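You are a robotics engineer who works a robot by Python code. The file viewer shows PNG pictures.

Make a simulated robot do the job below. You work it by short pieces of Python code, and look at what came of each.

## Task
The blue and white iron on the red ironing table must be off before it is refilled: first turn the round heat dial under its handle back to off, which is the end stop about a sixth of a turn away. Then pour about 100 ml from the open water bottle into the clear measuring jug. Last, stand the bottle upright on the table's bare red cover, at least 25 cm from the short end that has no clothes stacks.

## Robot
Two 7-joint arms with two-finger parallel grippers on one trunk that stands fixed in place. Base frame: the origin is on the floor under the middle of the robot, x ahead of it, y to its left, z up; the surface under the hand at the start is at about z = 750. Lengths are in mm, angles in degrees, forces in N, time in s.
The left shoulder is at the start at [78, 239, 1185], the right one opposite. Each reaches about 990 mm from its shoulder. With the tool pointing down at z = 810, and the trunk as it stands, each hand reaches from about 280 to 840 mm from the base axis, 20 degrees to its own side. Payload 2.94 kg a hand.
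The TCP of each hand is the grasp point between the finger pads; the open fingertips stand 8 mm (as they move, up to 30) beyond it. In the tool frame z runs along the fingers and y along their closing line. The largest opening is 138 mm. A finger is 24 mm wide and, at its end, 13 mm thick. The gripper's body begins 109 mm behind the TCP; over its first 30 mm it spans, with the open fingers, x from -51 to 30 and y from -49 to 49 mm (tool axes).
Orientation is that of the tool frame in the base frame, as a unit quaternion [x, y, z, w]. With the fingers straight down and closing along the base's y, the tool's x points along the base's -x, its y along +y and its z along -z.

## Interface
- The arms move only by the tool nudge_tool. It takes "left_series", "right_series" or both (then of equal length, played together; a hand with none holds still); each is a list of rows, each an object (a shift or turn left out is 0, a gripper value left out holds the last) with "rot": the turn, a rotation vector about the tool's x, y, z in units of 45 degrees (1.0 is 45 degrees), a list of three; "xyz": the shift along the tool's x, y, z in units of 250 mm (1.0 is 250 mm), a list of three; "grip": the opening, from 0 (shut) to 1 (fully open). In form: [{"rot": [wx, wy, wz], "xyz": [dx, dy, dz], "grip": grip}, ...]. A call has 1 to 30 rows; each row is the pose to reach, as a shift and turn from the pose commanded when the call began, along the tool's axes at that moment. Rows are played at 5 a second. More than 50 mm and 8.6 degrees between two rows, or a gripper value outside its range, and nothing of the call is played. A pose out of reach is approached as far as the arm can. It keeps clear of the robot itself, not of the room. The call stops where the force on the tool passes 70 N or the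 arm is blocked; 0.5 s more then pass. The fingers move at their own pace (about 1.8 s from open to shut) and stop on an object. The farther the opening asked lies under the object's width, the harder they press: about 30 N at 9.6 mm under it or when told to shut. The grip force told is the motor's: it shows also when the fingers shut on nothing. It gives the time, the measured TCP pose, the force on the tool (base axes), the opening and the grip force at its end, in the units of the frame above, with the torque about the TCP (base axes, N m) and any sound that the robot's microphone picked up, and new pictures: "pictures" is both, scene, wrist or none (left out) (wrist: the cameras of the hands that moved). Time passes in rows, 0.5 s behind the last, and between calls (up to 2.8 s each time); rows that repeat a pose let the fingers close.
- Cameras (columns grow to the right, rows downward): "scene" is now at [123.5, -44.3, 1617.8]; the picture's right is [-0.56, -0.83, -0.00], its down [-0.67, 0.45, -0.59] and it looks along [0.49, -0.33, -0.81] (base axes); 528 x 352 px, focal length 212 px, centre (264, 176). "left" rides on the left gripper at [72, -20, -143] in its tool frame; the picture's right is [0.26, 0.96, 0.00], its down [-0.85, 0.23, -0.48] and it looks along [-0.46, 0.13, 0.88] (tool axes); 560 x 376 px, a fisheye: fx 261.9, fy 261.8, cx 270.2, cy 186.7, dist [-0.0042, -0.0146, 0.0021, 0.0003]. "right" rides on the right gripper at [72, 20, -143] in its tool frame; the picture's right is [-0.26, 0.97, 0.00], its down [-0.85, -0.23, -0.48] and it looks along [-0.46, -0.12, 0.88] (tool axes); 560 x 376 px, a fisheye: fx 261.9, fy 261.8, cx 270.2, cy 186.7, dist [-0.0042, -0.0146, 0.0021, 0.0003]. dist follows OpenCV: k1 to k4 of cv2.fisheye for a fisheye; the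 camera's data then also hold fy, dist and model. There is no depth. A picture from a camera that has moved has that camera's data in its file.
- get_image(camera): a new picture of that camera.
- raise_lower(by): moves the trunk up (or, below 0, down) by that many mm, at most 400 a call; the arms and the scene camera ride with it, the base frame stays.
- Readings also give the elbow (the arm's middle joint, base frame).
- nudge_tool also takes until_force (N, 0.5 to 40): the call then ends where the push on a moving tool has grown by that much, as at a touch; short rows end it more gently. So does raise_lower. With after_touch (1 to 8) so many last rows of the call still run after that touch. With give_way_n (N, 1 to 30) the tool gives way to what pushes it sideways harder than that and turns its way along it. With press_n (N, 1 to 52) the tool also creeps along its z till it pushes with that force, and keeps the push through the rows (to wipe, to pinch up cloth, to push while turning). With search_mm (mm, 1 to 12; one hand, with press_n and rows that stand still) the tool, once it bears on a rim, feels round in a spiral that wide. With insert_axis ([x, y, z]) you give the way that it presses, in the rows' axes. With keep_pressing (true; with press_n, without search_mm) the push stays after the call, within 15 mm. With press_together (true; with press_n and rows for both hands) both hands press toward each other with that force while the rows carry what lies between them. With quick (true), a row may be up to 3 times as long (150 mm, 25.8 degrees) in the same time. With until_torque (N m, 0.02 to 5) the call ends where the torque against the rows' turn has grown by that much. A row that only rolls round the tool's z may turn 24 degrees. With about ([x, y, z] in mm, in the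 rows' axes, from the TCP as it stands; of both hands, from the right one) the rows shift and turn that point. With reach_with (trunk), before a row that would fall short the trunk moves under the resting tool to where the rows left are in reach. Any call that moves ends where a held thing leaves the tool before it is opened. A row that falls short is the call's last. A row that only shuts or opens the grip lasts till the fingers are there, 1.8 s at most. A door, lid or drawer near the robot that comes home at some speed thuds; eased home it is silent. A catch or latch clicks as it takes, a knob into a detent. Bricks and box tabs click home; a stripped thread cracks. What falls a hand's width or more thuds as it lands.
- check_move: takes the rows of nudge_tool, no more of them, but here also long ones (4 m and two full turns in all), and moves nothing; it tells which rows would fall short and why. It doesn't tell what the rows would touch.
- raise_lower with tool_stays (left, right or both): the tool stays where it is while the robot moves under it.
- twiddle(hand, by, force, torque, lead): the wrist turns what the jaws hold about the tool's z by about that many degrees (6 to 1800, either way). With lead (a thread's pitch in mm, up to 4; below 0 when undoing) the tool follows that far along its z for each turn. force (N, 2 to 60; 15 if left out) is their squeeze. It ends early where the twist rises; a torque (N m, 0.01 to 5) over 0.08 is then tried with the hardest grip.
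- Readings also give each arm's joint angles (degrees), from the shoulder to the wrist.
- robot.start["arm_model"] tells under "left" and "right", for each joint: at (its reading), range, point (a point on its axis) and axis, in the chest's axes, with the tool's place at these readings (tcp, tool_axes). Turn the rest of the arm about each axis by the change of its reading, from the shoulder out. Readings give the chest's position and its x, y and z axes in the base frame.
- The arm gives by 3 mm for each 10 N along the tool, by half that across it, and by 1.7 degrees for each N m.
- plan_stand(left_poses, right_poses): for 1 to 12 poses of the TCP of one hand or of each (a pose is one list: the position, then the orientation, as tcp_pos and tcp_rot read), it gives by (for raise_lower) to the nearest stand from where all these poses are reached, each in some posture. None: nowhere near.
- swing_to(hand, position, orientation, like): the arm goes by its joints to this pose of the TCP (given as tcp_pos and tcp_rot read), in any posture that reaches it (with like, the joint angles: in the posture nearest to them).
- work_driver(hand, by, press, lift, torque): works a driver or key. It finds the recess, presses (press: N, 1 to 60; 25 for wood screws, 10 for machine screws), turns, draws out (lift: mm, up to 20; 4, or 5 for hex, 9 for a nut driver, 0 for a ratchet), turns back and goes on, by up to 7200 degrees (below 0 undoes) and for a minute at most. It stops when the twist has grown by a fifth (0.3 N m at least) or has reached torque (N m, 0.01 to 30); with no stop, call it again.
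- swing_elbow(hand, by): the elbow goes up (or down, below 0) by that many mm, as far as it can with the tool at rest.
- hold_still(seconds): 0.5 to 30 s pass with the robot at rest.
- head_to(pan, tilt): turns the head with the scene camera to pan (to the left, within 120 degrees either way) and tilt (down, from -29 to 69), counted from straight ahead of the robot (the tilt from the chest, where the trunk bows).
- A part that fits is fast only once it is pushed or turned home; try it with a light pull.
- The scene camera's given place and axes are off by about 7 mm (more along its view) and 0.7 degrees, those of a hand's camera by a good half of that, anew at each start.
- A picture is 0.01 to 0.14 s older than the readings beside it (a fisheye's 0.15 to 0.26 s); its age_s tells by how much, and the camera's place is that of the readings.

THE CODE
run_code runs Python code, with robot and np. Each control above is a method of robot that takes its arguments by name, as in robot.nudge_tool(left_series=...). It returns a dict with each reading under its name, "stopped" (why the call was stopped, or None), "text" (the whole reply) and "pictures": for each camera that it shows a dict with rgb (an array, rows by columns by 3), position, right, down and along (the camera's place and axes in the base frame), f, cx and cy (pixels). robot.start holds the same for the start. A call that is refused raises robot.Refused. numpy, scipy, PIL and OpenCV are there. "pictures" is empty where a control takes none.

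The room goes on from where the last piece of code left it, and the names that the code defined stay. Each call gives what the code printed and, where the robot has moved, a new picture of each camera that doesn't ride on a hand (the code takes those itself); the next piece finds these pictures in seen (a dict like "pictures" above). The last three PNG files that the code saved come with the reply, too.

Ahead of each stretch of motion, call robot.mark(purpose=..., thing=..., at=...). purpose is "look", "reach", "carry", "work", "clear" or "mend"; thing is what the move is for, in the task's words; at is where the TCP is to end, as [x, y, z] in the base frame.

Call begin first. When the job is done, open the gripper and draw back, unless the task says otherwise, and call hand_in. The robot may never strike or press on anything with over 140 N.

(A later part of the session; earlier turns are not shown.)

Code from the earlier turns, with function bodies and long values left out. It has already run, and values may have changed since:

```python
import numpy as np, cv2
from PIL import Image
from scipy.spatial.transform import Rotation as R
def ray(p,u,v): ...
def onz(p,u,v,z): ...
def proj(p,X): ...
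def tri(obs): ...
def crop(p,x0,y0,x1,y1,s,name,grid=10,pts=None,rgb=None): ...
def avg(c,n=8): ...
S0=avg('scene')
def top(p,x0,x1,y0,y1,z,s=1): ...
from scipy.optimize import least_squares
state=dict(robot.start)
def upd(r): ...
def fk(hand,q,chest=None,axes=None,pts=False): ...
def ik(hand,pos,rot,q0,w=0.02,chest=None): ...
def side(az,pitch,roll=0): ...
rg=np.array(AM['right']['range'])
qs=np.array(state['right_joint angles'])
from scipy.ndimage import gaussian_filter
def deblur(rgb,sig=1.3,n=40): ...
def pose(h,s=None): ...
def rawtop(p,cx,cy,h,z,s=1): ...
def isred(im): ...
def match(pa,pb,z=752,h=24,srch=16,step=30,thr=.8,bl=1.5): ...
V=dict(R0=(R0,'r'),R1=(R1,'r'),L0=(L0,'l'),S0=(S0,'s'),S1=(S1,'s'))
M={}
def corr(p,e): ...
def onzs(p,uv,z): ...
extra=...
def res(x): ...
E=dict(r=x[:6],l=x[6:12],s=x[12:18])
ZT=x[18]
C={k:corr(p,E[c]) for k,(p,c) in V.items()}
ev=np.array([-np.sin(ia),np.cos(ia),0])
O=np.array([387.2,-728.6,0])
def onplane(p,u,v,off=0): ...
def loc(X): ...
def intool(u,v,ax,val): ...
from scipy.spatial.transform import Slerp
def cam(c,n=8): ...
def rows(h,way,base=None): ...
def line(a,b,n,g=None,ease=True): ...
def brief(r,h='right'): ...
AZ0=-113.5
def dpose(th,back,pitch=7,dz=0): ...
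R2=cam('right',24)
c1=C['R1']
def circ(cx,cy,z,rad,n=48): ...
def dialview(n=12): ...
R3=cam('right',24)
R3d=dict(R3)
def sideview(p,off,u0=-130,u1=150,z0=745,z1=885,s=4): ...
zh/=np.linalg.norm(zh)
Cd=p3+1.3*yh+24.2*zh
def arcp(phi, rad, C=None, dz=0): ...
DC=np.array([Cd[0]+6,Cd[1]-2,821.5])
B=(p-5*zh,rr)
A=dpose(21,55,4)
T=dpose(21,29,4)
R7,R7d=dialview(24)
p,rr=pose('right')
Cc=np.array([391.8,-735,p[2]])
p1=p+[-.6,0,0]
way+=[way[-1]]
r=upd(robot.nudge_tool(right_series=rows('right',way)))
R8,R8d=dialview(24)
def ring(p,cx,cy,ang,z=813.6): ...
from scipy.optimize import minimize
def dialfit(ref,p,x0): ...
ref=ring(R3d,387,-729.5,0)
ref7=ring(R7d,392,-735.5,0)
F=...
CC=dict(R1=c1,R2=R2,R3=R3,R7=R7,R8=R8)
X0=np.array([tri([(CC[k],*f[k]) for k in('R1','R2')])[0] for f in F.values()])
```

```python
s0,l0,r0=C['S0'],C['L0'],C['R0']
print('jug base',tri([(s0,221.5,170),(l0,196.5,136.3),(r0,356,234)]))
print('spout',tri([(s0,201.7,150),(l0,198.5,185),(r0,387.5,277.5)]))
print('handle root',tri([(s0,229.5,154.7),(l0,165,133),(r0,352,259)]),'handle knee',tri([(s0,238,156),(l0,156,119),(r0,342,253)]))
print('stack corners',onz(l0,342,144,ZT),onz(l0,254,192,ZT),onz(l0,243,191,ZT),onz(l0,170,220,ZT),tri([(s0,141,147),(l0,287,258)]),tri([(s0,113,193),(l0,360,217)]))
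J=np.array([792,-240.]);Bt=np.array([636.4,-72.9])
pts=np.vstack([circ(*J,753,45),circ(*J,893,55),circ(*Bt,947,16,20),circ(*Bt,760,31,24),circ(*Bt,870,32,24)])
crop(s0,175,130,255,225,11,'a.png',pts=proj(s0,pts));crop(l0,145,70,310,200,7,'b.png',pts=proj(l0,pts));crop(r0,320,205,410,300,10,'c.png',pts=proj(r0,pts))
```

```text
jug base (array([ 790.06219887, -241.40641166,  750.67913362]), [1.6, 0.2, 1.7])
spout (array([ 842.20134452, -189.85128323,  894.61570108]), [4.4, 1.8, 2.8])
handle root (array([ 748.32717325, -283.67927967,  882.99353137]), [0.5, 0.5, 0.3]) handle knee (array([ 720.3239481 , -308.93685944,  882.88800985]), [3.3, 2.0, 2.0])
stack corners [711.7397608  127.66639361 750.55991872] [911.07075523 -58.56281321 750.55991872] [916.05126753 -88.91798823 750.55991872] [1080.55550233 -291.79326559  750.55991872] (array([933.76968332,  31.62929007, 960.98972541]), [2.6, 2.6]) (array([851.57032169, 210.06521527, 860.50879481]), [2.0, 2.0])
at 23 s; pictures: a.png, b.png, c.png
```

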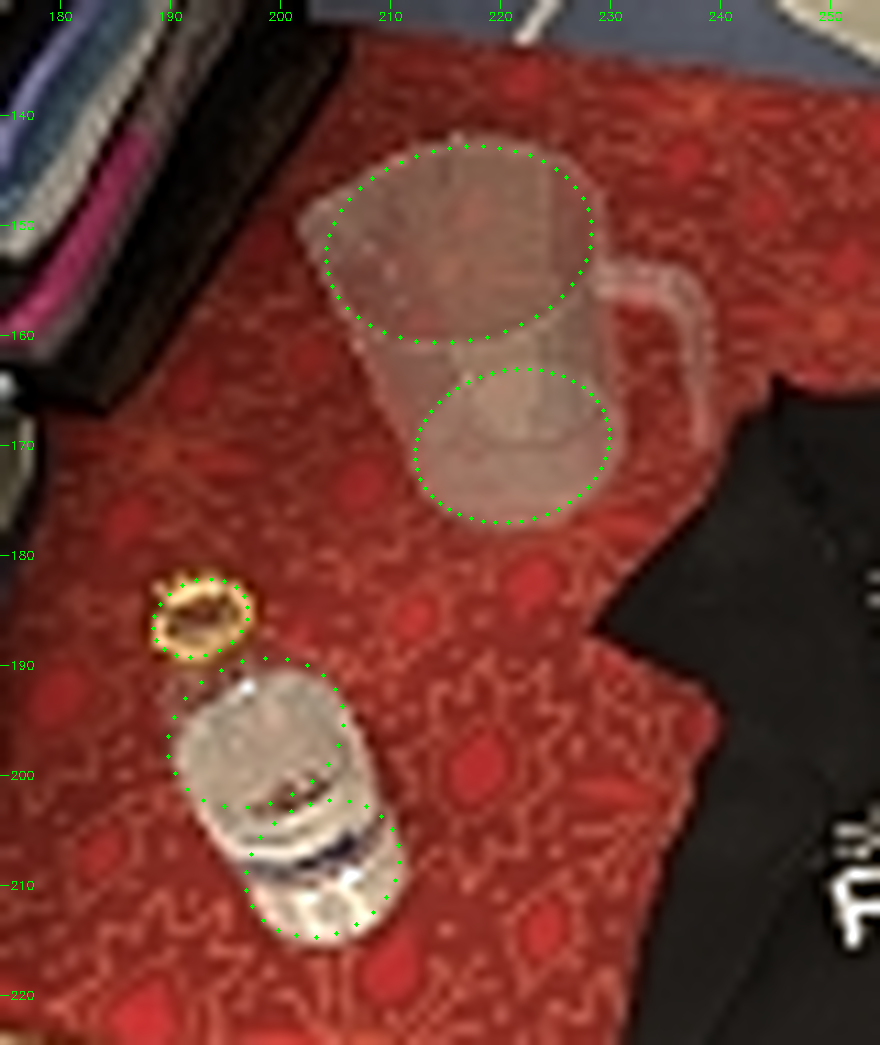

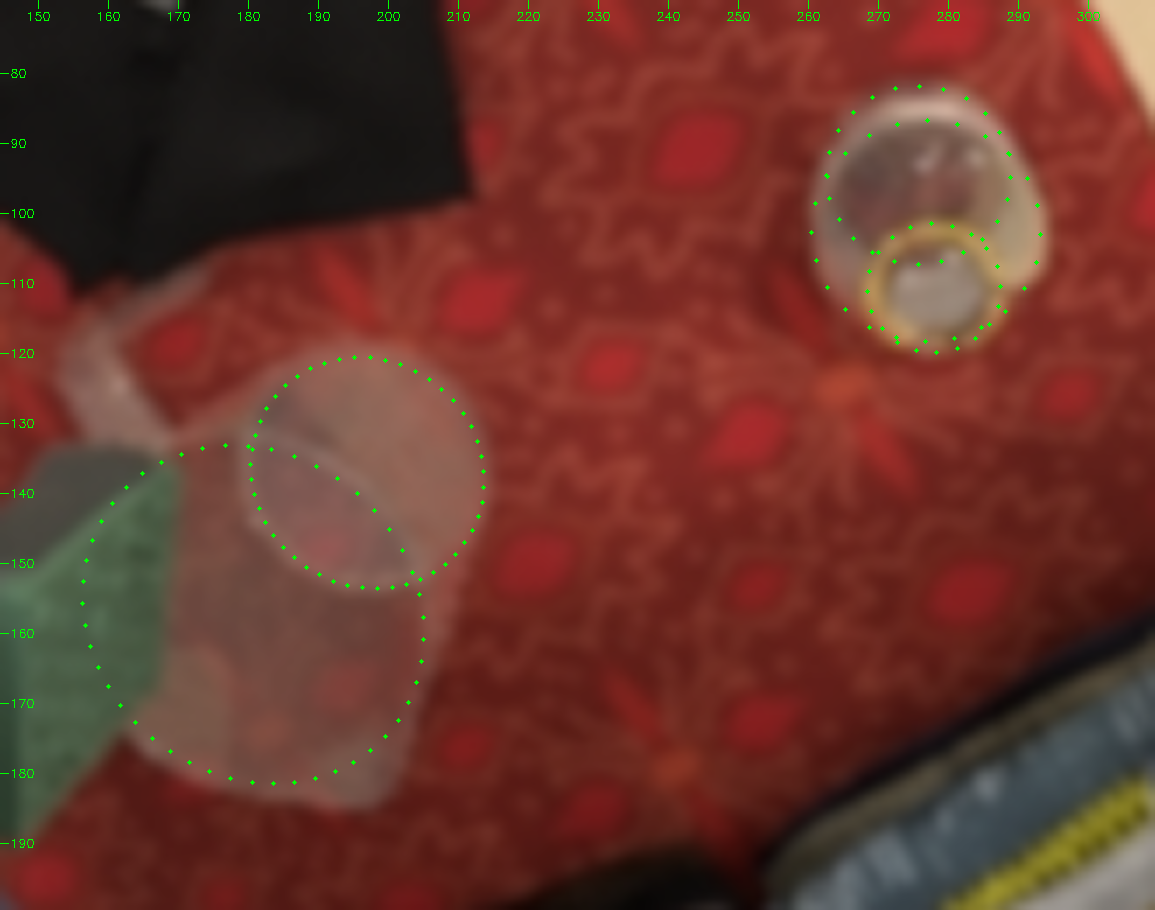

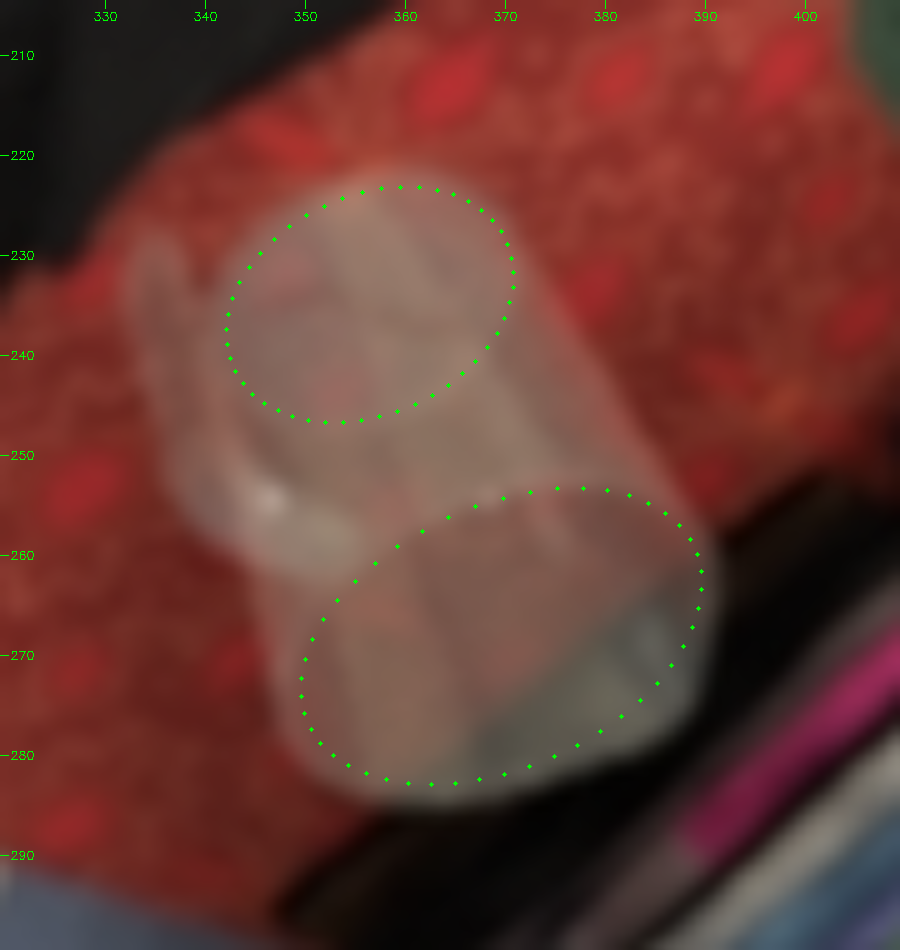

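```python
J=np.array([791,-241.]);GZ=838.
def plan(az,pitch=8):
    Rg=side(az,pitch);G=np.r_[Bt,GZ]-8*Rg[:,2];pre=G-130*Rg[:,2]+[0,0,15]
    ax=np.array([np.cos(np.radians(az)),np.sin(np.radians(az)),0]);d=np.array([ax[1],-ax[0],0])
    seq=[(pre,Rg),(G,Rg)]
    for t in(40,70,90):
        Q=R.from_rotvec(ax*np.radians(t)).as_matrix();seq.append((np.r_[J,925]-10*d+Q@(G-np.r_[Bt,958]),Q@Rg))
    return seq
p,rr=pose('right')
qb,e=ik('right',p-90*rr[:,2]+[0,0,30],rr,state['right_joint angles']);print(qb.round(0),e)
hp=np.array([[12,85,8],[12,-85,8],[-12,85,8],[-12,-85,8],[0,45,30],[0,-45,30],[-51,49,-109],[-51,-49,-109],[95,20,-143]])
for az in(10,25):
  seq=plan(az)
  for q0 in([20,60,-70,110,60,50,-60],[40,75,-80,115,40,60,-30],[20,60,-70,110,-120,-50,120],[30,70,-80,110,-60,40,60],[0,30,-40,110,0,30,0]):
    q=q0;print('az',az)
    for i,s_ in enumerate(seq):
        q,e=ik('right',*s_,q)
        if i==0:qp=q
        if i in(0,1,4):print('   ',q.round(0),round(e,1),fk('right',q,pts=True)[2][3].round(0))
    print('    path',[fk('right',qb+(qp-qb)*t)[0].round(0).tolist() for t in np.linspace(0,1,7)])
```

```text
[  85.   64. -125.   94. -126.  115.  158.] 0.0013717692305285636
az 10
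    [   3.   31.  -52.  127.  -57.  -53. -108.] 0.0 [  62. -421.  822.]
    [  17.   26.  -48.  107.  -50.  -46. -103.] 0.0 [ 157. -382.  819.]
    [ 22.   9. -18.  99. -11. -22. -66.] 0.0 [ 197. -286.  808.]
    path [[415.0, -615.0, 860.0], [349.0, -450.0, 656.0], [252.0, -200.0, 583.0], [219.0, 30.0, 665.0], [297.0, 134.0, 812.0], [430.0, 76.0, 899.0], [502.0, -97.0, 872.0]]
az 10
    [ 20.  44. -70. 127. -55. -70. -92.] 0.0 [ 165. -477.  877.]
    [ 31.  38. -65. 108. -48. -59. -86.] 0.0 [ 235. -437.  881.]
    [ 24.  16. -24.  96. -24. -21. -45.] 0.0 [ 209. -328.  820.]
    path [[415.0, -615.0, 860.0], [359.0, -469.0, 664.0], [284.0, -237.0, 589.0], [264.0, -20.0, 653.0], [332.0, 85.0, 782.0], [441.0, 45.0, 873.0], [502.0, -97.0, 872.0]]
az 10
    [ -21.   -6.  -11.  132. -164.   28.  -24.] 0.0 [ -81. -197.  809.]
    [  -1.  -11.   -3.  111. -164.   25.  -27.] 0.0 [  42. -173.  788.]
    [  25.  -18.   24.   92. -129.   36.   20.] 0.0 [ 190. -129.  823.]
    path [[415.0, -615.0, 860.0], [409.0, -430.0, 663.0], [332.0, -175.0, 564.0], [278.0, 64.0, 616.0], [327.0, 182.0, 756.0], [445.0, 116.0, 862.0], [502.0, -97.0, 872.0]]
az 10
    [ -21.   -6.  -11.  132. -164.   28.  -24.] 0.0 [ -81. -197.  809.]
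    [  -1.  -11.   -3.  111. -164.   25.  -27.] 0.0 [  42. -173.  788.]
    [  25.  -18.   24.   92. -129.   36.   20.] 0.0 [ 190. -129.  823.]
    path [[415.0, -615.0, 860.0], [409.0, -430.0, 663.0], [332.0, -175.0, 564.0], [278.0, 64.0, 616.0], [327.0, 182.0, 756.0], [445.0, 116.0, 862.0], [502.0, -97.0, 872.0]]
az 10
    [   5.   33.  -54.  127.  -57.  -55. -105.] 0.0 [  75. -430.  828.]
    [  18.   27.  -50.  107.  -50.  -48. -100.] 0.0 [ 166. -391.  825.]
    [ 22.  10. -19.  98. -13. -22. -63.] 0.0 [ 198. -290.  809.]
    path [[415.0, -615.0, 860.0], [350.0, -453.0, 657.0], [257.0, -206.0, 583.0], [226.0, 23.0, 662.0], [302.0, 128.0, 807.0], [431.0, 72.0, 895.0], [502.0, -97.0, 872.0]]
az 25
    [  -2.   42.  -40.  128.  -43.  -28. -110.] 0.0 [  36. -482.  863.]
    [  14.   31.  -42.  108.  -39.  -26. -111.] 0.0 [ 143. -419.  832.]
    [ 23.  31. -28. 104.  12. -13. -66.] 0.0 [ 201. -416.  850.]
    path [[415.0, -615.0, 860.0], [337.0, -458.0, 673.0], [247.0, -230.0, 609.0], [225.0, -22.0, 677.0], [303.0, 76.0, 801.0], [431.0, 28.0, 881.0], [513.0, -131.0, 872.0]]
az 25
    [ 17.  60. -62. 127. -58. -43. -78.] 0.0 [ 143. -554.  955.]
    [ 30.  47. -63. 107. -51. -38. -78.] 0.0 [ 227. -485.  915.]
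    [ 24.  35. -32. 101.  -6.  -9. -45.] 0.0 [ 209. -433.  864.]
    path [[415.0, -615.0, 860.0], [355.0, -496.0, 685.0], [294.0, -307.0, 605.0], [283.0, -120.0, 634.0], [340.0, -12.0, 730.0], [437.0, -20.0, 825.0], [513.0, -131.0, 872.0]]
az 25
    [  -6.   36.  -13.  132. -164.   26.   16.] 0.0 [  16. -461.  849.]
    [  11.   26.  -18.  112. -164.   25.   10.] 0.0 [ 125. -397.  817.]
    [  21.    4.   10.   91. -108.   40.   25.] 0.0 [ 188. -266.  803.]
    path [[415.0, -615.0, 860.0], [425.0, -488.0, 700.0], [410.0, -314.0, 604.0], [404.0, -145.0, 600.0], [433.0, -41.0, 672.0], [483.0, -40.0, 775.0], [513.0, -131.0, 872.0]]
az 25
    [  -6.   36.  -13.  132. -164.   26.   16.] 0.0 [  16. -461.  849.]
    [  11.   26.  -18.  112. -164.   25.   10.] 0.0 [ 125. -397.  817.]
    [  21.    4.   10.   91. -108.   40.   25.] 0.0 [ 188. -266.  803.]
    path [[415.0, -615.0, 860.0], [425.0, -488.0, 700.0], [410.0, -314.0, 604.0], [404.0, -145.0, 600.0], [433.0, -41.0, 672.0], [483.0, -40.0, 775.0], [513.0, -131.0, 872.0]]
az 25
    [  8.  54. -51. 127. -54. -36. -88.] 0.0 [  98. -534.  916.]
    [ 23.  41. -54. 107. -49. -32. -89.] 0.0 [ 193. -465.  879.]
    [ 24.  34. -31. 102.  -2. -10. -50.] 0.0 [ 207. -430.  861.]
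    path [[415.0, -615.0, 860.0], [349.0, -483.0, 680.0], [278.0, -281.0, 603.0], [263.0, -86.0, 643.0], [326.0, 20.0, 747.0], [433.0, -1.0, 840.0], [513.0, -131.0, 872.0]]
at 23 s; pictures: none, as the robot has not moved
```

```python
AZ=30;seq=plan(AZ)
q=[45,82,-85,122,-78,-62,-45]
for i,s_ in enumerate(seq):
    q,e=ik('right',*s_,q)
    if i==0:qp=q
    print('   ',q.round(0),round(e,1),fk('right',q,pts=True)[2][3].round(0))
qb,e=ik('right',p-75*rr[:,2]+[0,0,12],side(AZ0+13,10),state['right_joint angles']);print(qb.round(0),e)
hp=np.array([[12,50,30],[12,-50,30],[-12,50,30],[-12,-50,30],[12,85,8],[12,-85,8],[-12,85,8],[-12,-85,8],[-51,49,-109],[-51,-49,-109],[95,20,-143]])
def chk(q):
    p_,r_=fk('right',q);X=p_+hp@r_.T;return X[:,2].min(),((X-O)@ev).min(),np.hypot(*(X[:,:2]-Bt).T).min(),p_
w=np.array([2,2,1.5,2,1,1,.6])
def cost(qm):
    c=np.linalg.norm(w*(qm-qb))+np.linalg.norm(w*(qm-qp));last=fk('right',qb)[0]
    for a,b in((qb,qm),(qm,qp)):
        for t in np.linspace(1/6,1,6):
            z,v,db,p_=chk(a+(b-a)*t);c+=.3*max(0,815-z)**2+.3*max(0,75-v)**2+.3*max(0,100-db)**2+.3*np.linalg.norm(p_-last);last=p_
    return c
s=minimize(cost,(qb+qp)/2+[10,10,20,10,0,0,0],method='L-BFGS-B',bounds=[(a+8,b-8) for a,b in rg],options=dict(maxiter=60,eps=1e-3));qm=s.x;print(qm.round(0),s.fun)
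for a,b in((qb,qm),(qm,qp)):
    for t in np.linspace(0,1,7):
        z,v,db,p_=chk(a+(b-a)*t);_,r_,pp=fk('right',a+(b-a)*t,pts=True);print(round(z),round(v),round(db),p_.round(0),r_[:,2].round(2),pp[3].round(0),pp[5].round(0))
```

```text
[ 45.  72. -92. 124. -65. -51. -53.] 0.0 [ 234. -571. 1067.]
    [ 53.  56. -90. 105. -57. -45. -52.] 0.0 [ 308. -503. 1022.]
    [  68.   59. -101.   79.  -89.  -37.   39.] 0.0 [ 347. -495. 1096.]
    [ 69.  62. -98.  87. -87. -37.  64.] 0.0 [ 342. -504. 1110.]
    [ 70.  64. -96.  91. -86. -37.  82.] 0.0 [ 336. -512. 1123.]
[  85.   67. -124.   95. -126.  109.  157.] 0.0010952373684178572
[126. 138.  68. 136. -49.  86.  52.] 2050.513584108728
810 59 477 [ 413. -629.  841.] [-0.18 -0.97 -0.17] [ 341. -511. 1187.] [ 459. -380.  886.]
914 224 323 [ 523. -498.  948.] [-0.02 -0.71 -0.7 ] [ 293. -540. 1252.] [ 528. -315. 1129.]
1133 299 247 [ 556. -397. 1184.] [ 0.48 -0.35 -0.81] [ 221. -565. 1302.] [ 434. -306. 1391.]
1349 255 267 [ 428. -332. 1424.] [ 0.9  -0.05 -0.44] [ 129. -583. 1323.] [ 197. -318. 1536.]
1443 196 453 [ 189. -276. 1527.] [0.98 0.14 0.13] [  32. -590. 1307.] [ -63. -312. 1493.]
1349 186 633 [ -17. -209. 1456.] [0.76 0.27 0.59] [ -52. -584. 1257.] [-213. -279. 1305.]
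1172 250 682 [ -80. -145. 1301.] [0.45 0.36 0.82] [-109. -564. 1182.] [-195. -239. 1091.]
1172 250 682 [ -80. -145. 1301.] [0.45 0.36 0.82] [-109. -564. 1182.] [-195. -239. 1091.]
1295 286 644 [ -43.  -89. 1406.] [0.6  0.66 0.45] [ -60. -578. 1265.] [-197. -258. 1290.]
1413 335 511 [  68.  -60. 1508.] [0.49 0.84 0.23] [  21. -586. 1312.] [ -59. -275. 1447.]
1443 403 299 [ 266.  -61. 1536.] [0.42 0.88 0.25] [ 114. -590. 1309.] [ 159. -286. 1473.]
1328 467 97 [ 480.  -83. 1416.] [0.53 0.8  0.29] [ 193. -590. 1256.] [ 344. -288. 1342.]
1091 495 58 [ 590. -114. 1159.] [0.74 0.65 0.16] [ 236. -584. 1168.] [ 400. -282. 1118.]
837 469 117 [ 518. -141.  872.] [ 0.86  0.5  -0.14] [ 234. -571. 1067.] [ 298. -269.  908.]
at 23 s; pictures: none, as the robot has not moved
```

```python
qb,e=ik('right',p-110*rr[:,2]+[0,0,30],side(AZ0+13,16),state['right_joint angles']);print(qb.round(0),e)
pb=fk('right',qb)[0];pp_=fk('right',qp)[0]
def midq(t,bump=45):
    ql=qb+(qp-qb)*t;tg=pb+(pp_-pb)*t+[0,0,bump*np.sin(np.pi*t)]
    s=least_squares(lambda x:np.r_[fk('right',np.r_[x,ql[4:]])[0]-tg,.05*(x-ql[:4])],ql[:4]);return np.r_[s.x,ql[4:]]
def show(q):
    z,v,db,p_=chk(q);_,r_,pp=fk('right',q,pts=True);print(q.round(0),round(z),round(v),round(db),p_.round(0),r_[:,2].round(2),pp[3].round(0),pp[5].round(0))
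last=None;tot=0
for t in np.linspace(0,1,11):
    q=midq(t);show(q);r_=fk('right',q)[1]
    if last is not None: tot+=np.degrees(R.from_matrix(last.T@r_).magnitude())
    last=r_
print(tot)
for tm,b_ in((.45,90),):
  qm=midq(tm,b_)
  for a,b in((qb,qm),(qm,qp)):
    print()
    for t in np.linspace(0,1,9): show(a+(b-a)*t)
```

```text
[  89.   69. -121.  101. -123.  109.  156.] 0.0018288817212369142
[  89.   69. -121.  101. -123.  109.  156.] 842 93 440 [ 419. -595.  862.] [-0.18 -0.95 -0.28] [ 334. -514. 1212.] [ 464. -352.  933.]
[  99.   84. -117.  114. -117.   93.  135.] 842 130 393 [ 429. -550.  877.] [-0.04 -0.75 -0.66] [ 260. -556. 1271.] [ 438. -357. 1047.]
[  97.  100. -107.  121. -111.   77.  114.] 857 157 372 [ 439. -504.  890.] [ 0.15 -0.45 -0.88] [ 168. -591. 1278.] [ 399. -389. 1116.]
[  92.  109.  -99.  125. -105.   61.   94.] 863 191 349 [ 449. -459.  901.] [ 0.32 -0.2  -0.93] [ 112. -601. 1279.] [ 366. -408. 1139.]
[  86.  113.  -96.  127. -100.   45.   73.] 864 235 299 [ 459. -413.  909.] [ 0.45  0.02 -0.9 ] [  85. -601. 1281.] [ 344. -420. 1139.]
[ 79. 113. -95. 128. -94.  29.  52.] 864 273 260 [ 469. -368.  912.] [ 0.53  0.22 -0.82] [  80. -601. 1282.] [ 332. -424. 1122.]
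[ 73. 111. -95. 128. -88.  13.  31.] 863 297 230 [ 478. -323.  911.] [ 0.59  0.38 -0.71] [  93. -603. 1275.] [ 326. -420. 1093.]
[ 65. 106. -95. 128. -82.  -3.  10.] 862 332 201 [ 488. -277.  905.] [ 0.65  0.5  -0.57] [ 122. -606. 1254.] [ 322. -406. 1053.]
[ 58.  97. -94. 127. -77. -19. -11.] 860 374 169 [ 498. -232.  897.] [ 0.71  0.57 -0.42] [ 159. -608. 1213.] [ 316. -378. 1004.]
[ 50.  86. -93. 126. -71. -35. -32.] 858 421 140 [ 508. -187.  885.] [ 0.78  0.57 -0.26] [ 198. -599. 1147.] [ 308. -333.  953.]
[ 45.  72. -92. 124. -65. -51. -53.] 837 469 117 [ 518. -141.  872.] [ 0.86  0.5  -0.14] [ 234. -571. 1067.] [ 298. -269.  908.]
189.7265162884697

[  89.   69. -121.  101. -123.  109.  156.] 842 93 440 [ 419. -595.  862.] [-0.18 -0.95 -0.28] [ 334. -514. 1212.] [ 464. -352.  933.]
[  88.   76. -117.  104. -119.  100.  145.] 802 96 430 [ 407. -584.  835.] [-0.18 -0.85 -0.49] [ 304. -538. 1222.] [ 453. -364.  960.]
[  88.   82. -114.  108. -116.   91.  133.] 776 109 415 [ 402. -563.  817.] [-0.15 -0.73 -0.67] [ 272. -558. 1232.] [ 440. -376.  989.]
[  87.   88. -110.  112. -113.   82.  121.] 767 124 399 [ 404. -535.  810.] [-0.08 -0.58 -0.81] [ 237. -575. 1243.] [ 425. -387. 1019.]
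[  87.   94. -106.  116. -110.   73.  109.] 775 144 384 [ 413. -505.  815.] [ 0.02 -0.42 -0.91] [ 201. -588. 1253.] [ 408. -397. 1049.]
[  86.  100. -102.  120. -106.   64.   97.] 800 170 373 [ 425. -473.  834.] [ 0.14 -0.26 -0.96] [ 163. -597. 1263.] [ 389. -407. 1079.]
[  85.  107.  -99.  123. -103.   55.   86.] 826 199 335 [ 440. -443.  864.] [ 0.28 -0.11 -0.95] [ 124. -601. 1272.] [ 367. -414. 1109.]
[  85.  113.  -95.  127. -100.   46.   74.] 861 231 303 [ 453. -416.  905.] [ 0.43  0.01 -0.9 ] [  85. -601. 1281.] [ 343. -419. 1137.]
[ 84. 119. -91. 131. -97.  37.  62.] 908 262 280 [ 464. -391.  955.] [ 0.57  0.11 -0.81] [  46. -597. 1290.] [ 317. -420. 1164.]

[ 84. 119. -91. 131. -97.  37.  62.] 908 262 280 [ 464. -391.  955.] [ 0.57  0.11 -0.81] [  46. -597. 1290.] [ 317. -420. 1164.]
[ 79. 113. -92. 130. -93.  26.  48.] 890 300 229 [ 476. -330.  939.] [ 0.57  0.29 -0.77] [  83. -601. 1282.] [ 329. -406. 1135.]
[ 75. 107. -92. 129. -89.  15.  33.] 879 339 198 [ 484. -274.  928.] [ 0.57  0.45 -0.69] [ 118. -603. 1267.] [ 338. -390. 1104.]
[ 70. 101. -92. 129. -85.   4.  19.] 872 377 169 [ 490. -226.  921.] [ 0.57  0.57 -0.59] [ 150. -604. 1246.] [ 343. -373. 1072.]
[ 65.  95. -92. 128. -81.  -7.   5.] 871 412 152 [ 496. -188.  917.] [ 0.6   0.65 -0.47] [ 178. -602. 1218.] [ 343. -355. 1038.]
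[ 60.  90. -92. 127. -77. -18. -10.] 872 440 130 [ 503. -160.  913.] [ 0.64  0.68 -0.35] [ 201. -598. 1185.] [ 338. -336. 1003.]
[ 55.  84. -92. 126. -73. -29. -24.] 873 460 113 [ 510. -144.  905.] [ 0.7   0.66 -0.25] [ 218. -591. 1149.] [ 329. -315.  970.]
[ 50.  78. -92. 125. -69. -40. -38.] 856 469 109 [ 516. -138.  892.] [ 0.78  0.6  -0.18] [ 229. -583. 1109.] [ 315. -292.  938.]
[ 45.  72. -92. 124. -65. -51. -53.] 837 469 117 [ 518. -141.  872.] [ 0.86  0.5  -0.14] [ 234. -571. 1067.] [ 298. -269.  908.]
at 23 s; pictures: none, as the robot has not moved
```

```python
p,rr=pose('right')
bk=-rr[:,2]-.1*rr[:,1]
way=[(p,rr,55),(p+6*bk,rr,55),(p+22*bk,rr,55),(p+48*bk,rr,55),(p+80*bk+[0,0,10],side(AZ0+13,9),55)]
ts=[0,.025,.05,.075,.1,.133,.166,.2,.245,.29,.34,.4,.46,.5]
way+=[(*fk('right',midq(t)),100) for t in ts]
way=[(a,R.from_matrix(b).as_matrix(),g) for a,b,g in way]
print([round(np.degrees(R.from_matrix(a[1].T@b[1]).magnitude()),1) for a,b in zip(way,way[1:])])
ck=robot.check_move(right_series=rows('right',way))['text'];print(ck);assert 'every row' in ck
robot.mark(purpose='clear',thing='heat dial of the iron',at=way[-1][0].round().tolist())
r=upd(robot.nudge_tool(right_series=rows('right',way)));brief(r);print(state['right_elbow'])
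qs=np.array(state['right_joint angles']);qp,e=ik('right',*seq[0],[52,80,-100,122,-70,-58,-45])
for t in np.linspace(0,1,7): show(qs+(qp-qs)*t)
ok=all(chk(qs+(qp-qs)*t)[0]>810 and chk(qs+(qp-qs)*t)[2]>70 for t in np.linspace(0,1,21))
if ok and not r['stopped']:
    robot.mark(purpose='reach',thing='water bottle',at=seq[0][0].round().tolist())
    r=upd(robot.swing_to(hand='right',position=seq[0][0].tolist(),orientation=R.from_matrix(seq[0][1]).as_quat().tolist(),like=qp.tolist()));brief(r)
R9=cam('right',16);S2=cam('scene',16)
crop(R9,0,0,560,376,3,'a.png',grid=50);Image.fromarray(np.hstack([crop(q,320,140,390,210,10,'b.png') for q in(S0,S2)])).save('b.png')
```

```text
[np.float64(0.0), np.float64(0.0), np.float64(0.0), np.float64(5.1), np.float64(7.0), np.float64(7.9), np.float64(7.5), np.float64(7.2), np.float64(7.0), np.float64(9.0), np.float64(8.5), np.float64(8.3), np.float64(10.4), np.float64(10.0), np.float64(10.7), np.float64(12.4), np.float64(11.8), np.float64(7.6)]
every row is in reach
Traceback (most recent call last):
  File "code29", line 11, in <module>
    r=upd(robot.nudge_tool(right_series=rows('right',way)));brief(r);print(state['right_elbow'])
          ~~~~~~~~~~~~~~~~^^^^^^^^^^^^^^^^^^^^^^^^^^^^^^^^
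Refused: row 11 steps farther than a row can; nothing moved
at 23 s; pictures: scene
```

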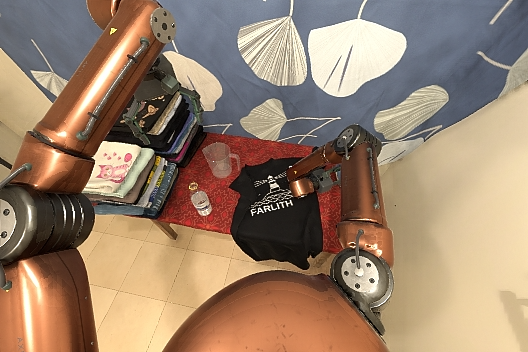

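```python
def resample(W,dmax=40,amax=7.8):
    s=np.r_[0,np.cumsum([max(np.linalg.norm(a[0]-b[0])/dmax,np.degrees(R.from_matrix(a[1].T@b[1]).magnitude())/amax,1e-6) for a,b in zip(W,W[1:])])]
    n=int(np.ceil(s[-1]));sl=Slerp(s,R.from_matrix([a[1] for a in W]));P_=np.array([a[0] for a in W])
    return [(np.array([np.interp(t,s,P_[:,k]) for k in range(3)]),sl(t).as_matrix()) for t in np.linspace(0,s[-1],n+1)[1:]]
way=[(p,rr,55),(p+6*bk,rr,55),(p+22*bk,rr,55),(p+48*bk,rr,55),(p+80*bk+[0,0,10],side(AZ0+13,9),55)]
way+=[(a,b,100) for a,b in resample([way[-1][:2]]+[fk('right',midq(t)) for t in np.linspace(0,.5,16)])];print(len(way))
ck=robot.check_move(right_series=rows('right',way))['text'];print(ck);assert 'every row' in ck
robot.mark(purpose='clear',thing='heat dial of the iron',at=way[-1][0].round().tolist())
r=upd(robot.nudge_tool(right_series=rows('right',way)));brief(r);print(state['right_elbow'])
qs=np.array(state['right_joint angles']);qp,e=ik('right',*seq[0],[52,80,-100,122,-70,-58,-45])
for t in np.linspace(0,1,7): show(qs+(qp-qs)*t)
ok=all(chk(qs+(qp-qs)*t)[0]>810 and chk(qs+(qp-qs)*t)[2]>70 for t in np.linspace(0,1,21))
if ok and not r['stopped']:
    robot.mark(purpose='reach',thing='water bottle',at=seq[0][0].round().tolist())
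    r=upd(robot.swing_to(hand='right',position=seq[0][0].tolist(),orientation=R.from_matrix(seq[0][1]).as_quat().tolist(),like=qp.tolist()));brief(r)
R9=cam('right',16);S2=cam('scene',16)
crop(R9,0,0,560,376,3,'a.png',grid=50);Image.fromarray(np.hstack([crop(q,320,140,390,210,10,'b.png') for q in(S0,S2)])).save('b.png')
```

```text
22
every row is in reach
{'stopped': None, 'clock': 28.2, 'right_tcp_pos': [467.1, -369.2, 911.6], 'right_ft_force': [0.6, 0.9, 0.5], 'right_ft_torque': [0.01, 0.03, -0.01], 'right_width': 100.3, 'right_grip_force': 0.1, 'right_joint angles': [95.2, 114.3, -110.1, 128.3, -96.4, 30.0, 52.6]}
  > right joints allow a turn about the tool's z of: [120.0, -220.0]
[72.4, -605.2, 1276.4]
[  95.  114. -110.  128.  -96.   30.   53.] 864 271 262 [ 466. -369.  912.] [ 0.54  0.21 -0.81] [  73. -604. 1275.] [ 327. -424. 1121.]
[  88.  107. -109.  128.  -91.   16.   35.] 854 318 213 [ 480. -299.  903.] [ 0.55  0.4  -0.73] [ 118. -604. 1269.] [ 338. -403. 1091.]
[  81.  100. -107.  127.  -86.    2.   18.] 851 366 176 [ 489. -237.  899.] [ 0.57  0.55 -0.61] [ 160. -601. 1251.] [ 343. -380. 1056.]
[  74.   93. -106.  126.  -80.  -13.    1.] 855 411 153 [ 497. -188.  899.] [ 0.6   0.65 -0.47] [ 197. -596. 1222.] [ 342. -355. 1018.]
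[  67.   86. -104.  126.  -75.  -27.  -16.] 861 446 125 [ 506. -156.  897.] [ 0.67  0.67 -0.32] [ 227. -589. 1183.] [ 334. -328.  980.]
[  60.   79. -103.  125.  -70.  -41.  -33.] 856 466 111 [ 514. -140.  889.] [ 0.76  0.62 -0.21] [ 247. -579. 1136.] [ 319. -299.  942.]
[  53.   72. -101.  125.  -64.  -55.  -50.] 837 469 117 [ 518. -141.  872.] [ 0.86  0.5  -0.14] [ 256. -565. 1084.] [ 298. -269.  908.]
{'stopped': None, 'clock': 31.2, 'right_tcp_pos': [519.8, -141.5, 871.9], 'right_ft_force': [0.5, 0.4, -0.7], 'right_ft_torque': [0.01, 0.0, 0.02], 'right_width': 100.3, 'right_grip_force': 0.1, 'right_joint angles': [50.1, 72.1, -97.8, 124.6, -64.6, -53.6, -51.4]}
at 31 s; pictures: scene, a.png, b.png
```

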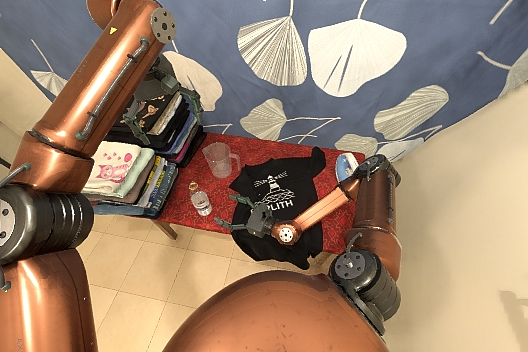

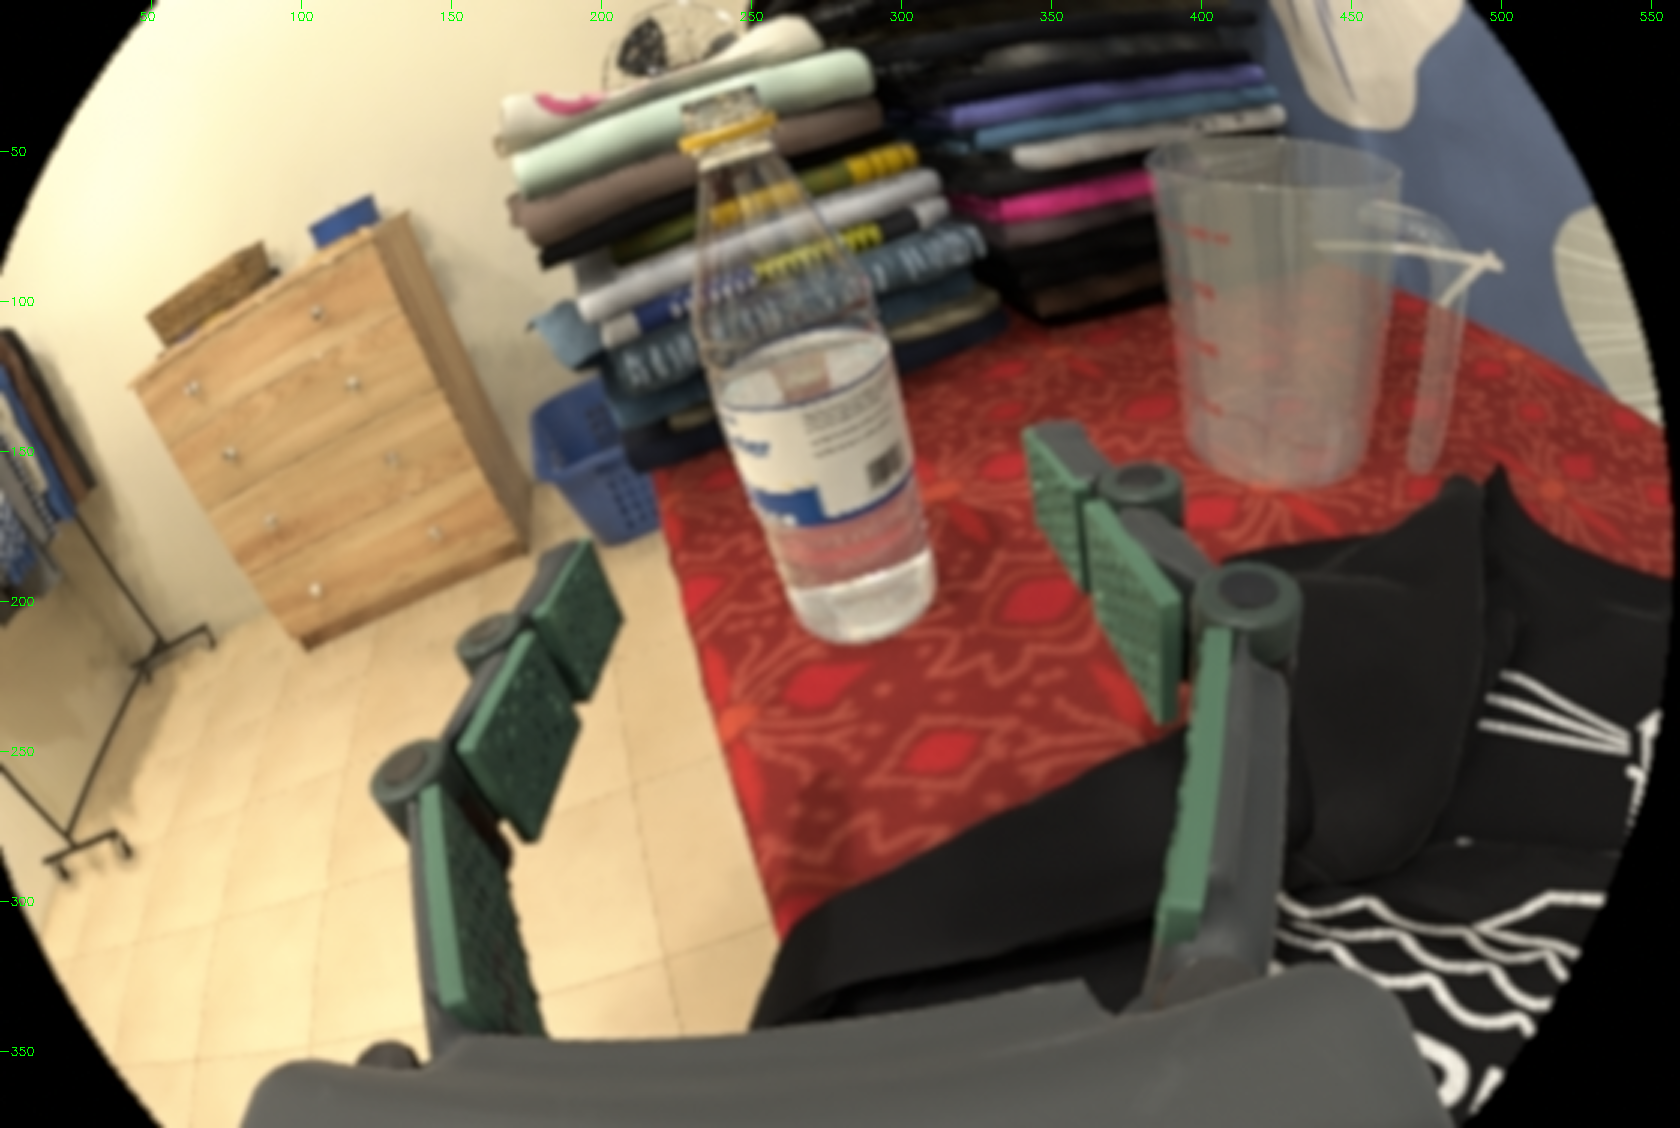

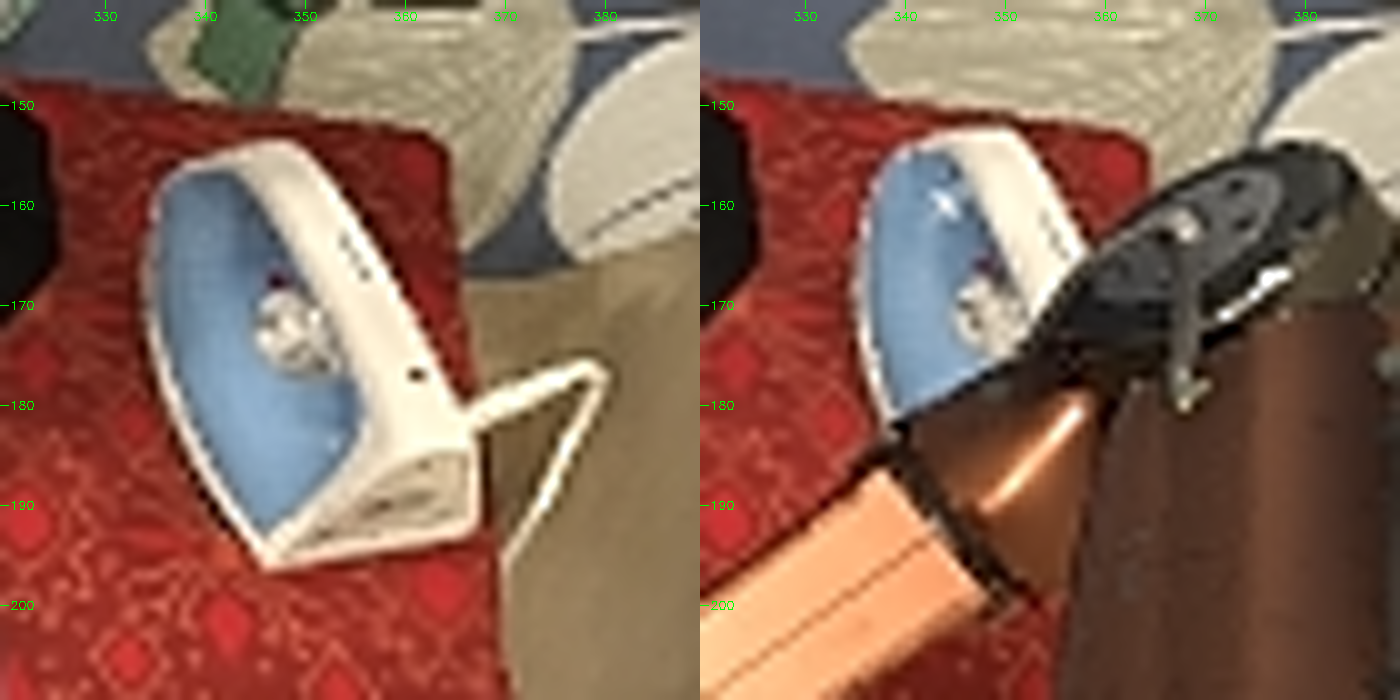

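```python
def vview(p,c,w,z0,z1,s=5,g=10):
    d=np.r_[c-p['position'][:2],0];d/=np.linalg.norm(d);e=np.array([d[1],-d[0],0])
    U,Z=np.meshgrid(np.arange(-w,w,1/s),np.arange(z1,z0,-1/s))
    X=np.r_[c,0]+U.ravel()[:,None]*e+Z.ravel()[:,None]*np.array([0,0,1])
    uv=proj(p,X).astype(np.float32)
    im=cv2.remap(p['rgb'],uv[:,0].reshape(U.shape),uv[:,1].reshape(U.shape),cv2.INTER_CUBIC)
    for z in range(z0//g*g+g,z1,g):
        cv2.putText(im,str(z),(0,int((z1-z)*s)+4),0,.4,(0,255,0),1)
        for u in range(-w//g*g+g,w,g): cv2.circle(im,(int((u+w)*s),int((z1-z)*s)),1,(0,255,0) if u else (255,255,0),-1)
    return im
R9=cam('right',30);R9d=dict(R9);R9d['rgb']=deblur(R9['rgb'],1.2,25)
print(R9['position'],tri([(R9,242,43),(l0,278,110.7)]),tri([(R9,242,43),(l0,278,110.7),(s0,192.8,185.7)]))
m=match(R9,l0,z=ZT,step=25);print(len(m),np.median(m[:,6:],0))
m=match(R9,r0,z=ZT,step=25,thr=.7);print(len(m),np.median(m[:,6:],0) if len(m) else 0)
Image.fromarray(np.hstack([vview(R9d,Bt,50,710,975,4),vview(S2,Bt,50,710,975,4),vview(R9d,J,90,710,975,4)])).save('a.png')
crop(R9d,205,20,335,225,6,'b.png')
```

```text
[ 420.95581013 -219.41823532  965.64709801] (array([634.33446365, -71.19611095, 950.05729384]), [2.4, 2.4]) (array([633.94346135, -71.91132241, 950.16580196]), [2.7, 2.1, 1.0])
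23 [-3.55293676 -6.34588084]
30 [-3.65800761 -6.33428304]
at 31 s; pictures: a.png, b.png
```

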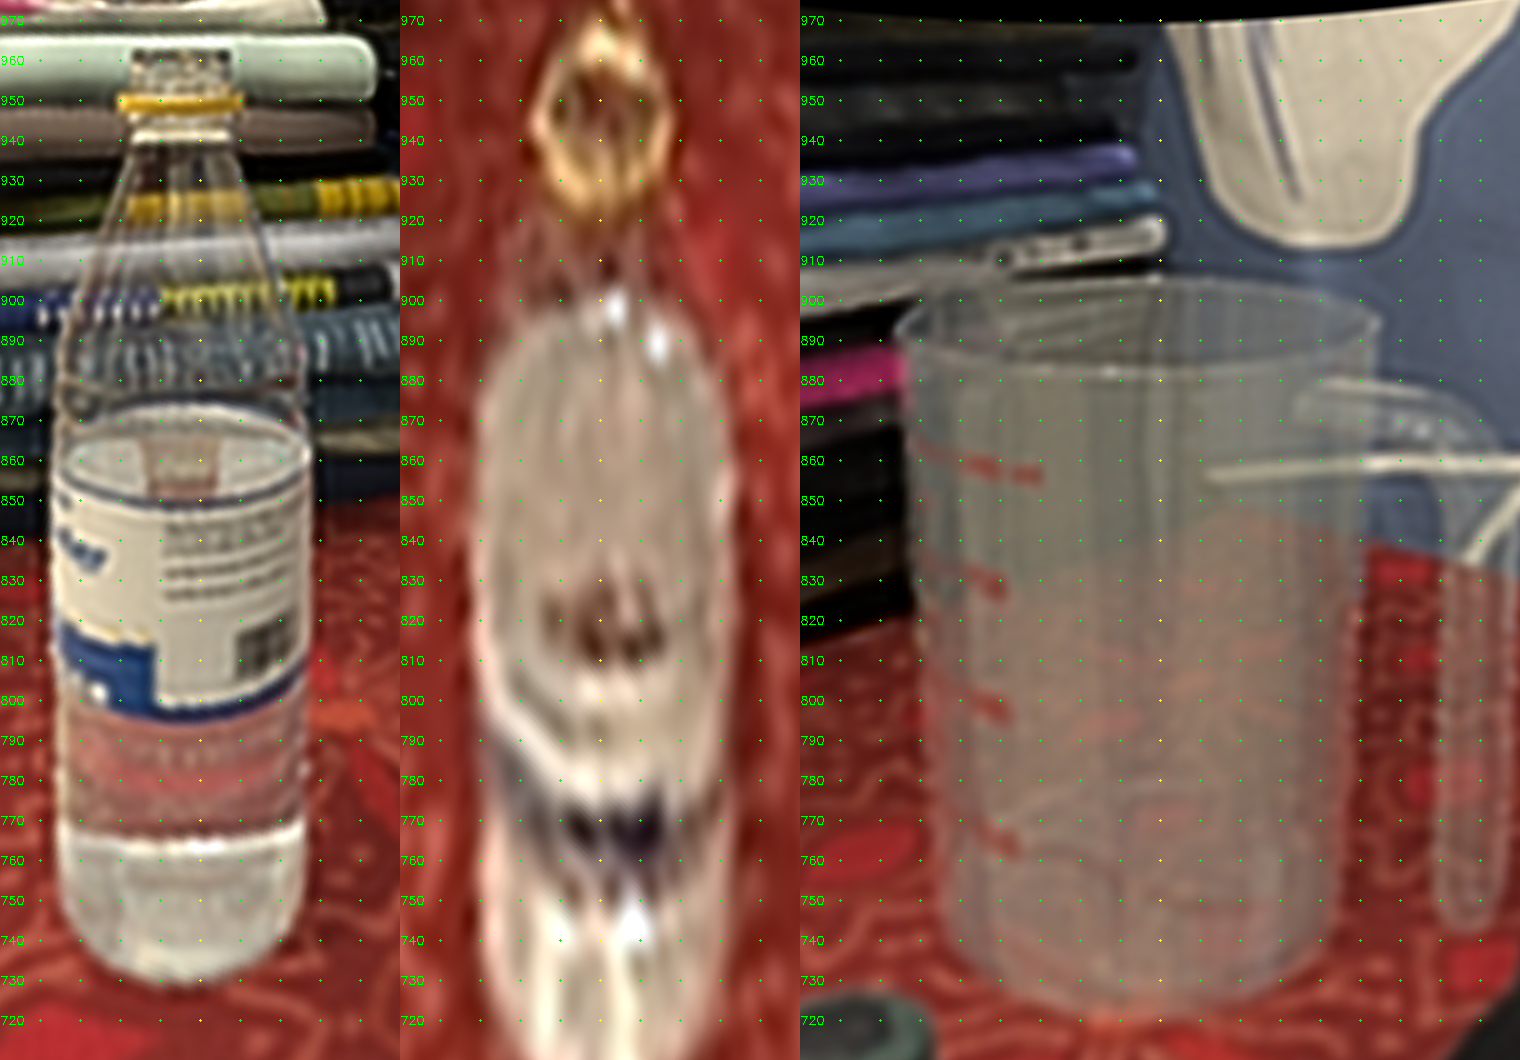

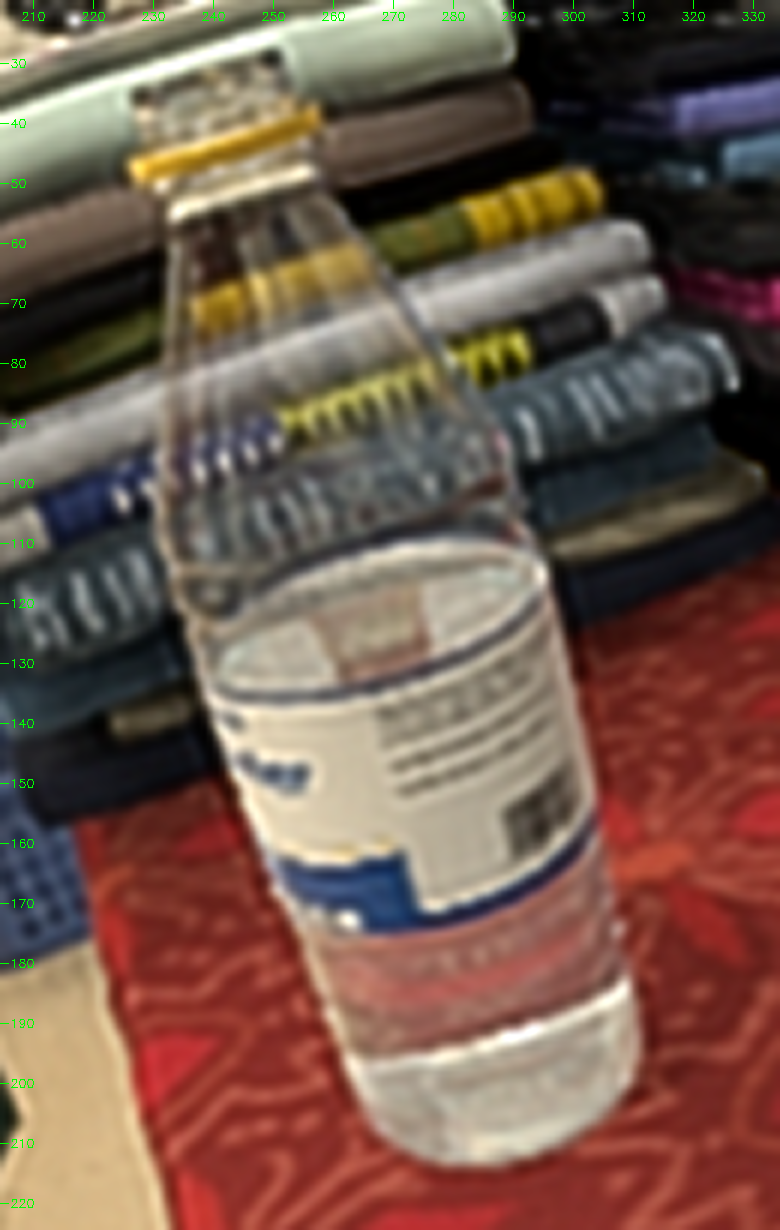

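```python
def uncorr(p,e):
    B=np.stack([p['right'],p['down'],p['along']],1);A=B@R.from_rotvec(-np.radians(e[3:])).as_matrix();q=dict(p)
    q['position']=p['position']-A@e[:3];q['right'],q['down'],q['along']=A.T;return q
L1=cam('left',12);pR9=pose('right');E0={k:v.copy() for k,v in E.items()}
for k,p_,c_ in(('R9',R9,'r'),('R2',R2,'r'),('L1',L1,'l'),('S2',S2,'s')): V[k]=(uncorr(p_,E[c_]),c_)
M['R9','R0']=match(R9,r0,z=ZT,step=25,thr=.75);M['R9','L1']=match(R9,L1,z=ZT,step=25);M['R2','R1']=match(R2,c1,z=ZT,step=25);M['R2','R0']=match(R2,r0,z=ZT,step=25);M['L1','S2']=match(L1,S2,z=ZT)
print({k:len(v) for k,v in M.items()})
extra.append([('R9',242.3,43.2),('L0',278,110.7),('S0',192.8,185.7)])
s=least_squares(res,np.r_[E['r'],E['l'],E['s'],ZT,7],loss='soft_l1');x=s.x
np.set_printoptions(suppress=True)
print(x.round(2),s.cost,len(s.fun));print(s.fun[-38:].round(1))
E1=dict(r=x[:6],l=x[6:12],s=x[12:18]);C1={k:corr(p_,E1[c_]) for k,(p_,c_) in V.items()}
for (a,b),m in M.items(): print(a,b,(onzs(C1[a],m[:,:2],x[18])-onzs(C1[b],m[:,2:4],x[18])).mean(0).round(1))
print(tri([(C1[k],u,v) for k,u,v in extra[-1]]))
```

```text
{('R1', 'R0'): 16, ('R0', 'L0'): 34, ('R0', 'S0'): 49, ('L0', 'S0'): 40, ('R9', 'R0'): 27, ('R9', 'L1'): 24, ('R2', 'R1'): 4, ('R2', 'R0'): 18, ('L1', 'S2'): 36}
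[ -1.45  -4.78   2.49  -0.07   0.16  -0.32   1.16   2.92  -6.17  -0.43
   0.19  -0.02   1.04  -4.92  -5.46  -0.44   0.24   0.16 752.1    5.99] 32.086036192029695 554
[-3.3  0.3 -2.8  1.5 -0.6 -0.3  0.3  0.9 -2.  -1.2 -1.9 -0.1  0.1  0.1
  0.   0.4 -0.2 -0.1  0.3 -0.   0.1  0.   0.3  0.1  0.2  0.5  0.2  0.1
  0.1 -0.   0.1  0.1  1.1 -0.4  0.5 -0.2 -0.   0. ]
R1 R0 [0.1 0.4 0. ]
R0 L0 [ 0. -0. -0.]
R0 S0 [ 0.1 -0.1  0. ]
L0 S0 [-0. -0.  0.]
R9 R0 [-0.   0.1  0. ]
R9 L1 [0.1 0.5 0. ]
R2 R1 [-0.1 -0.5  0. ]
R2 R0 [-0.1 -0.3  0. ]
L1 S2 [0.  0.1 0. ]
(array([635.61596832, -70.04786501, 950.50446799]), [0.7, 0.6, 0.1])
at 31 s; pictures: none, as the robot has not moved
```

```python
E=E1;ZT=x[18];R9=C1['R9'];R9d=dict(R9);R9d['rgb']=deblur(R9['rgb'],1.2,25);L1=C1['L1'];S2=C1['S2']
Bt=np.array([635.3,-69.7]);J=np.array([790.5,-239.])
pts=np.vstack([circ(*J,754,46),circ(*J,894,58),circ(*Bt,950,16,20),circ(*Bt,862,32,24)])
crop(L1,145,70,310,200,7,'b.png',pts=proj(L1,pts))
crop(R9d,370,35,500,175,8,'c.png',pts=proj(R9,pts))
Image.fromarray(np.hstack([vview(R9d,Bt,50,835,975,7),vview(R9d,Bt,50,715,855,7)])).save('a.png');print(R9['position'])
```

```text
[ 419.40774507 -220.81535905  967.02962598]
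at 31 s; pictures: b.png, c.png, a.png
```

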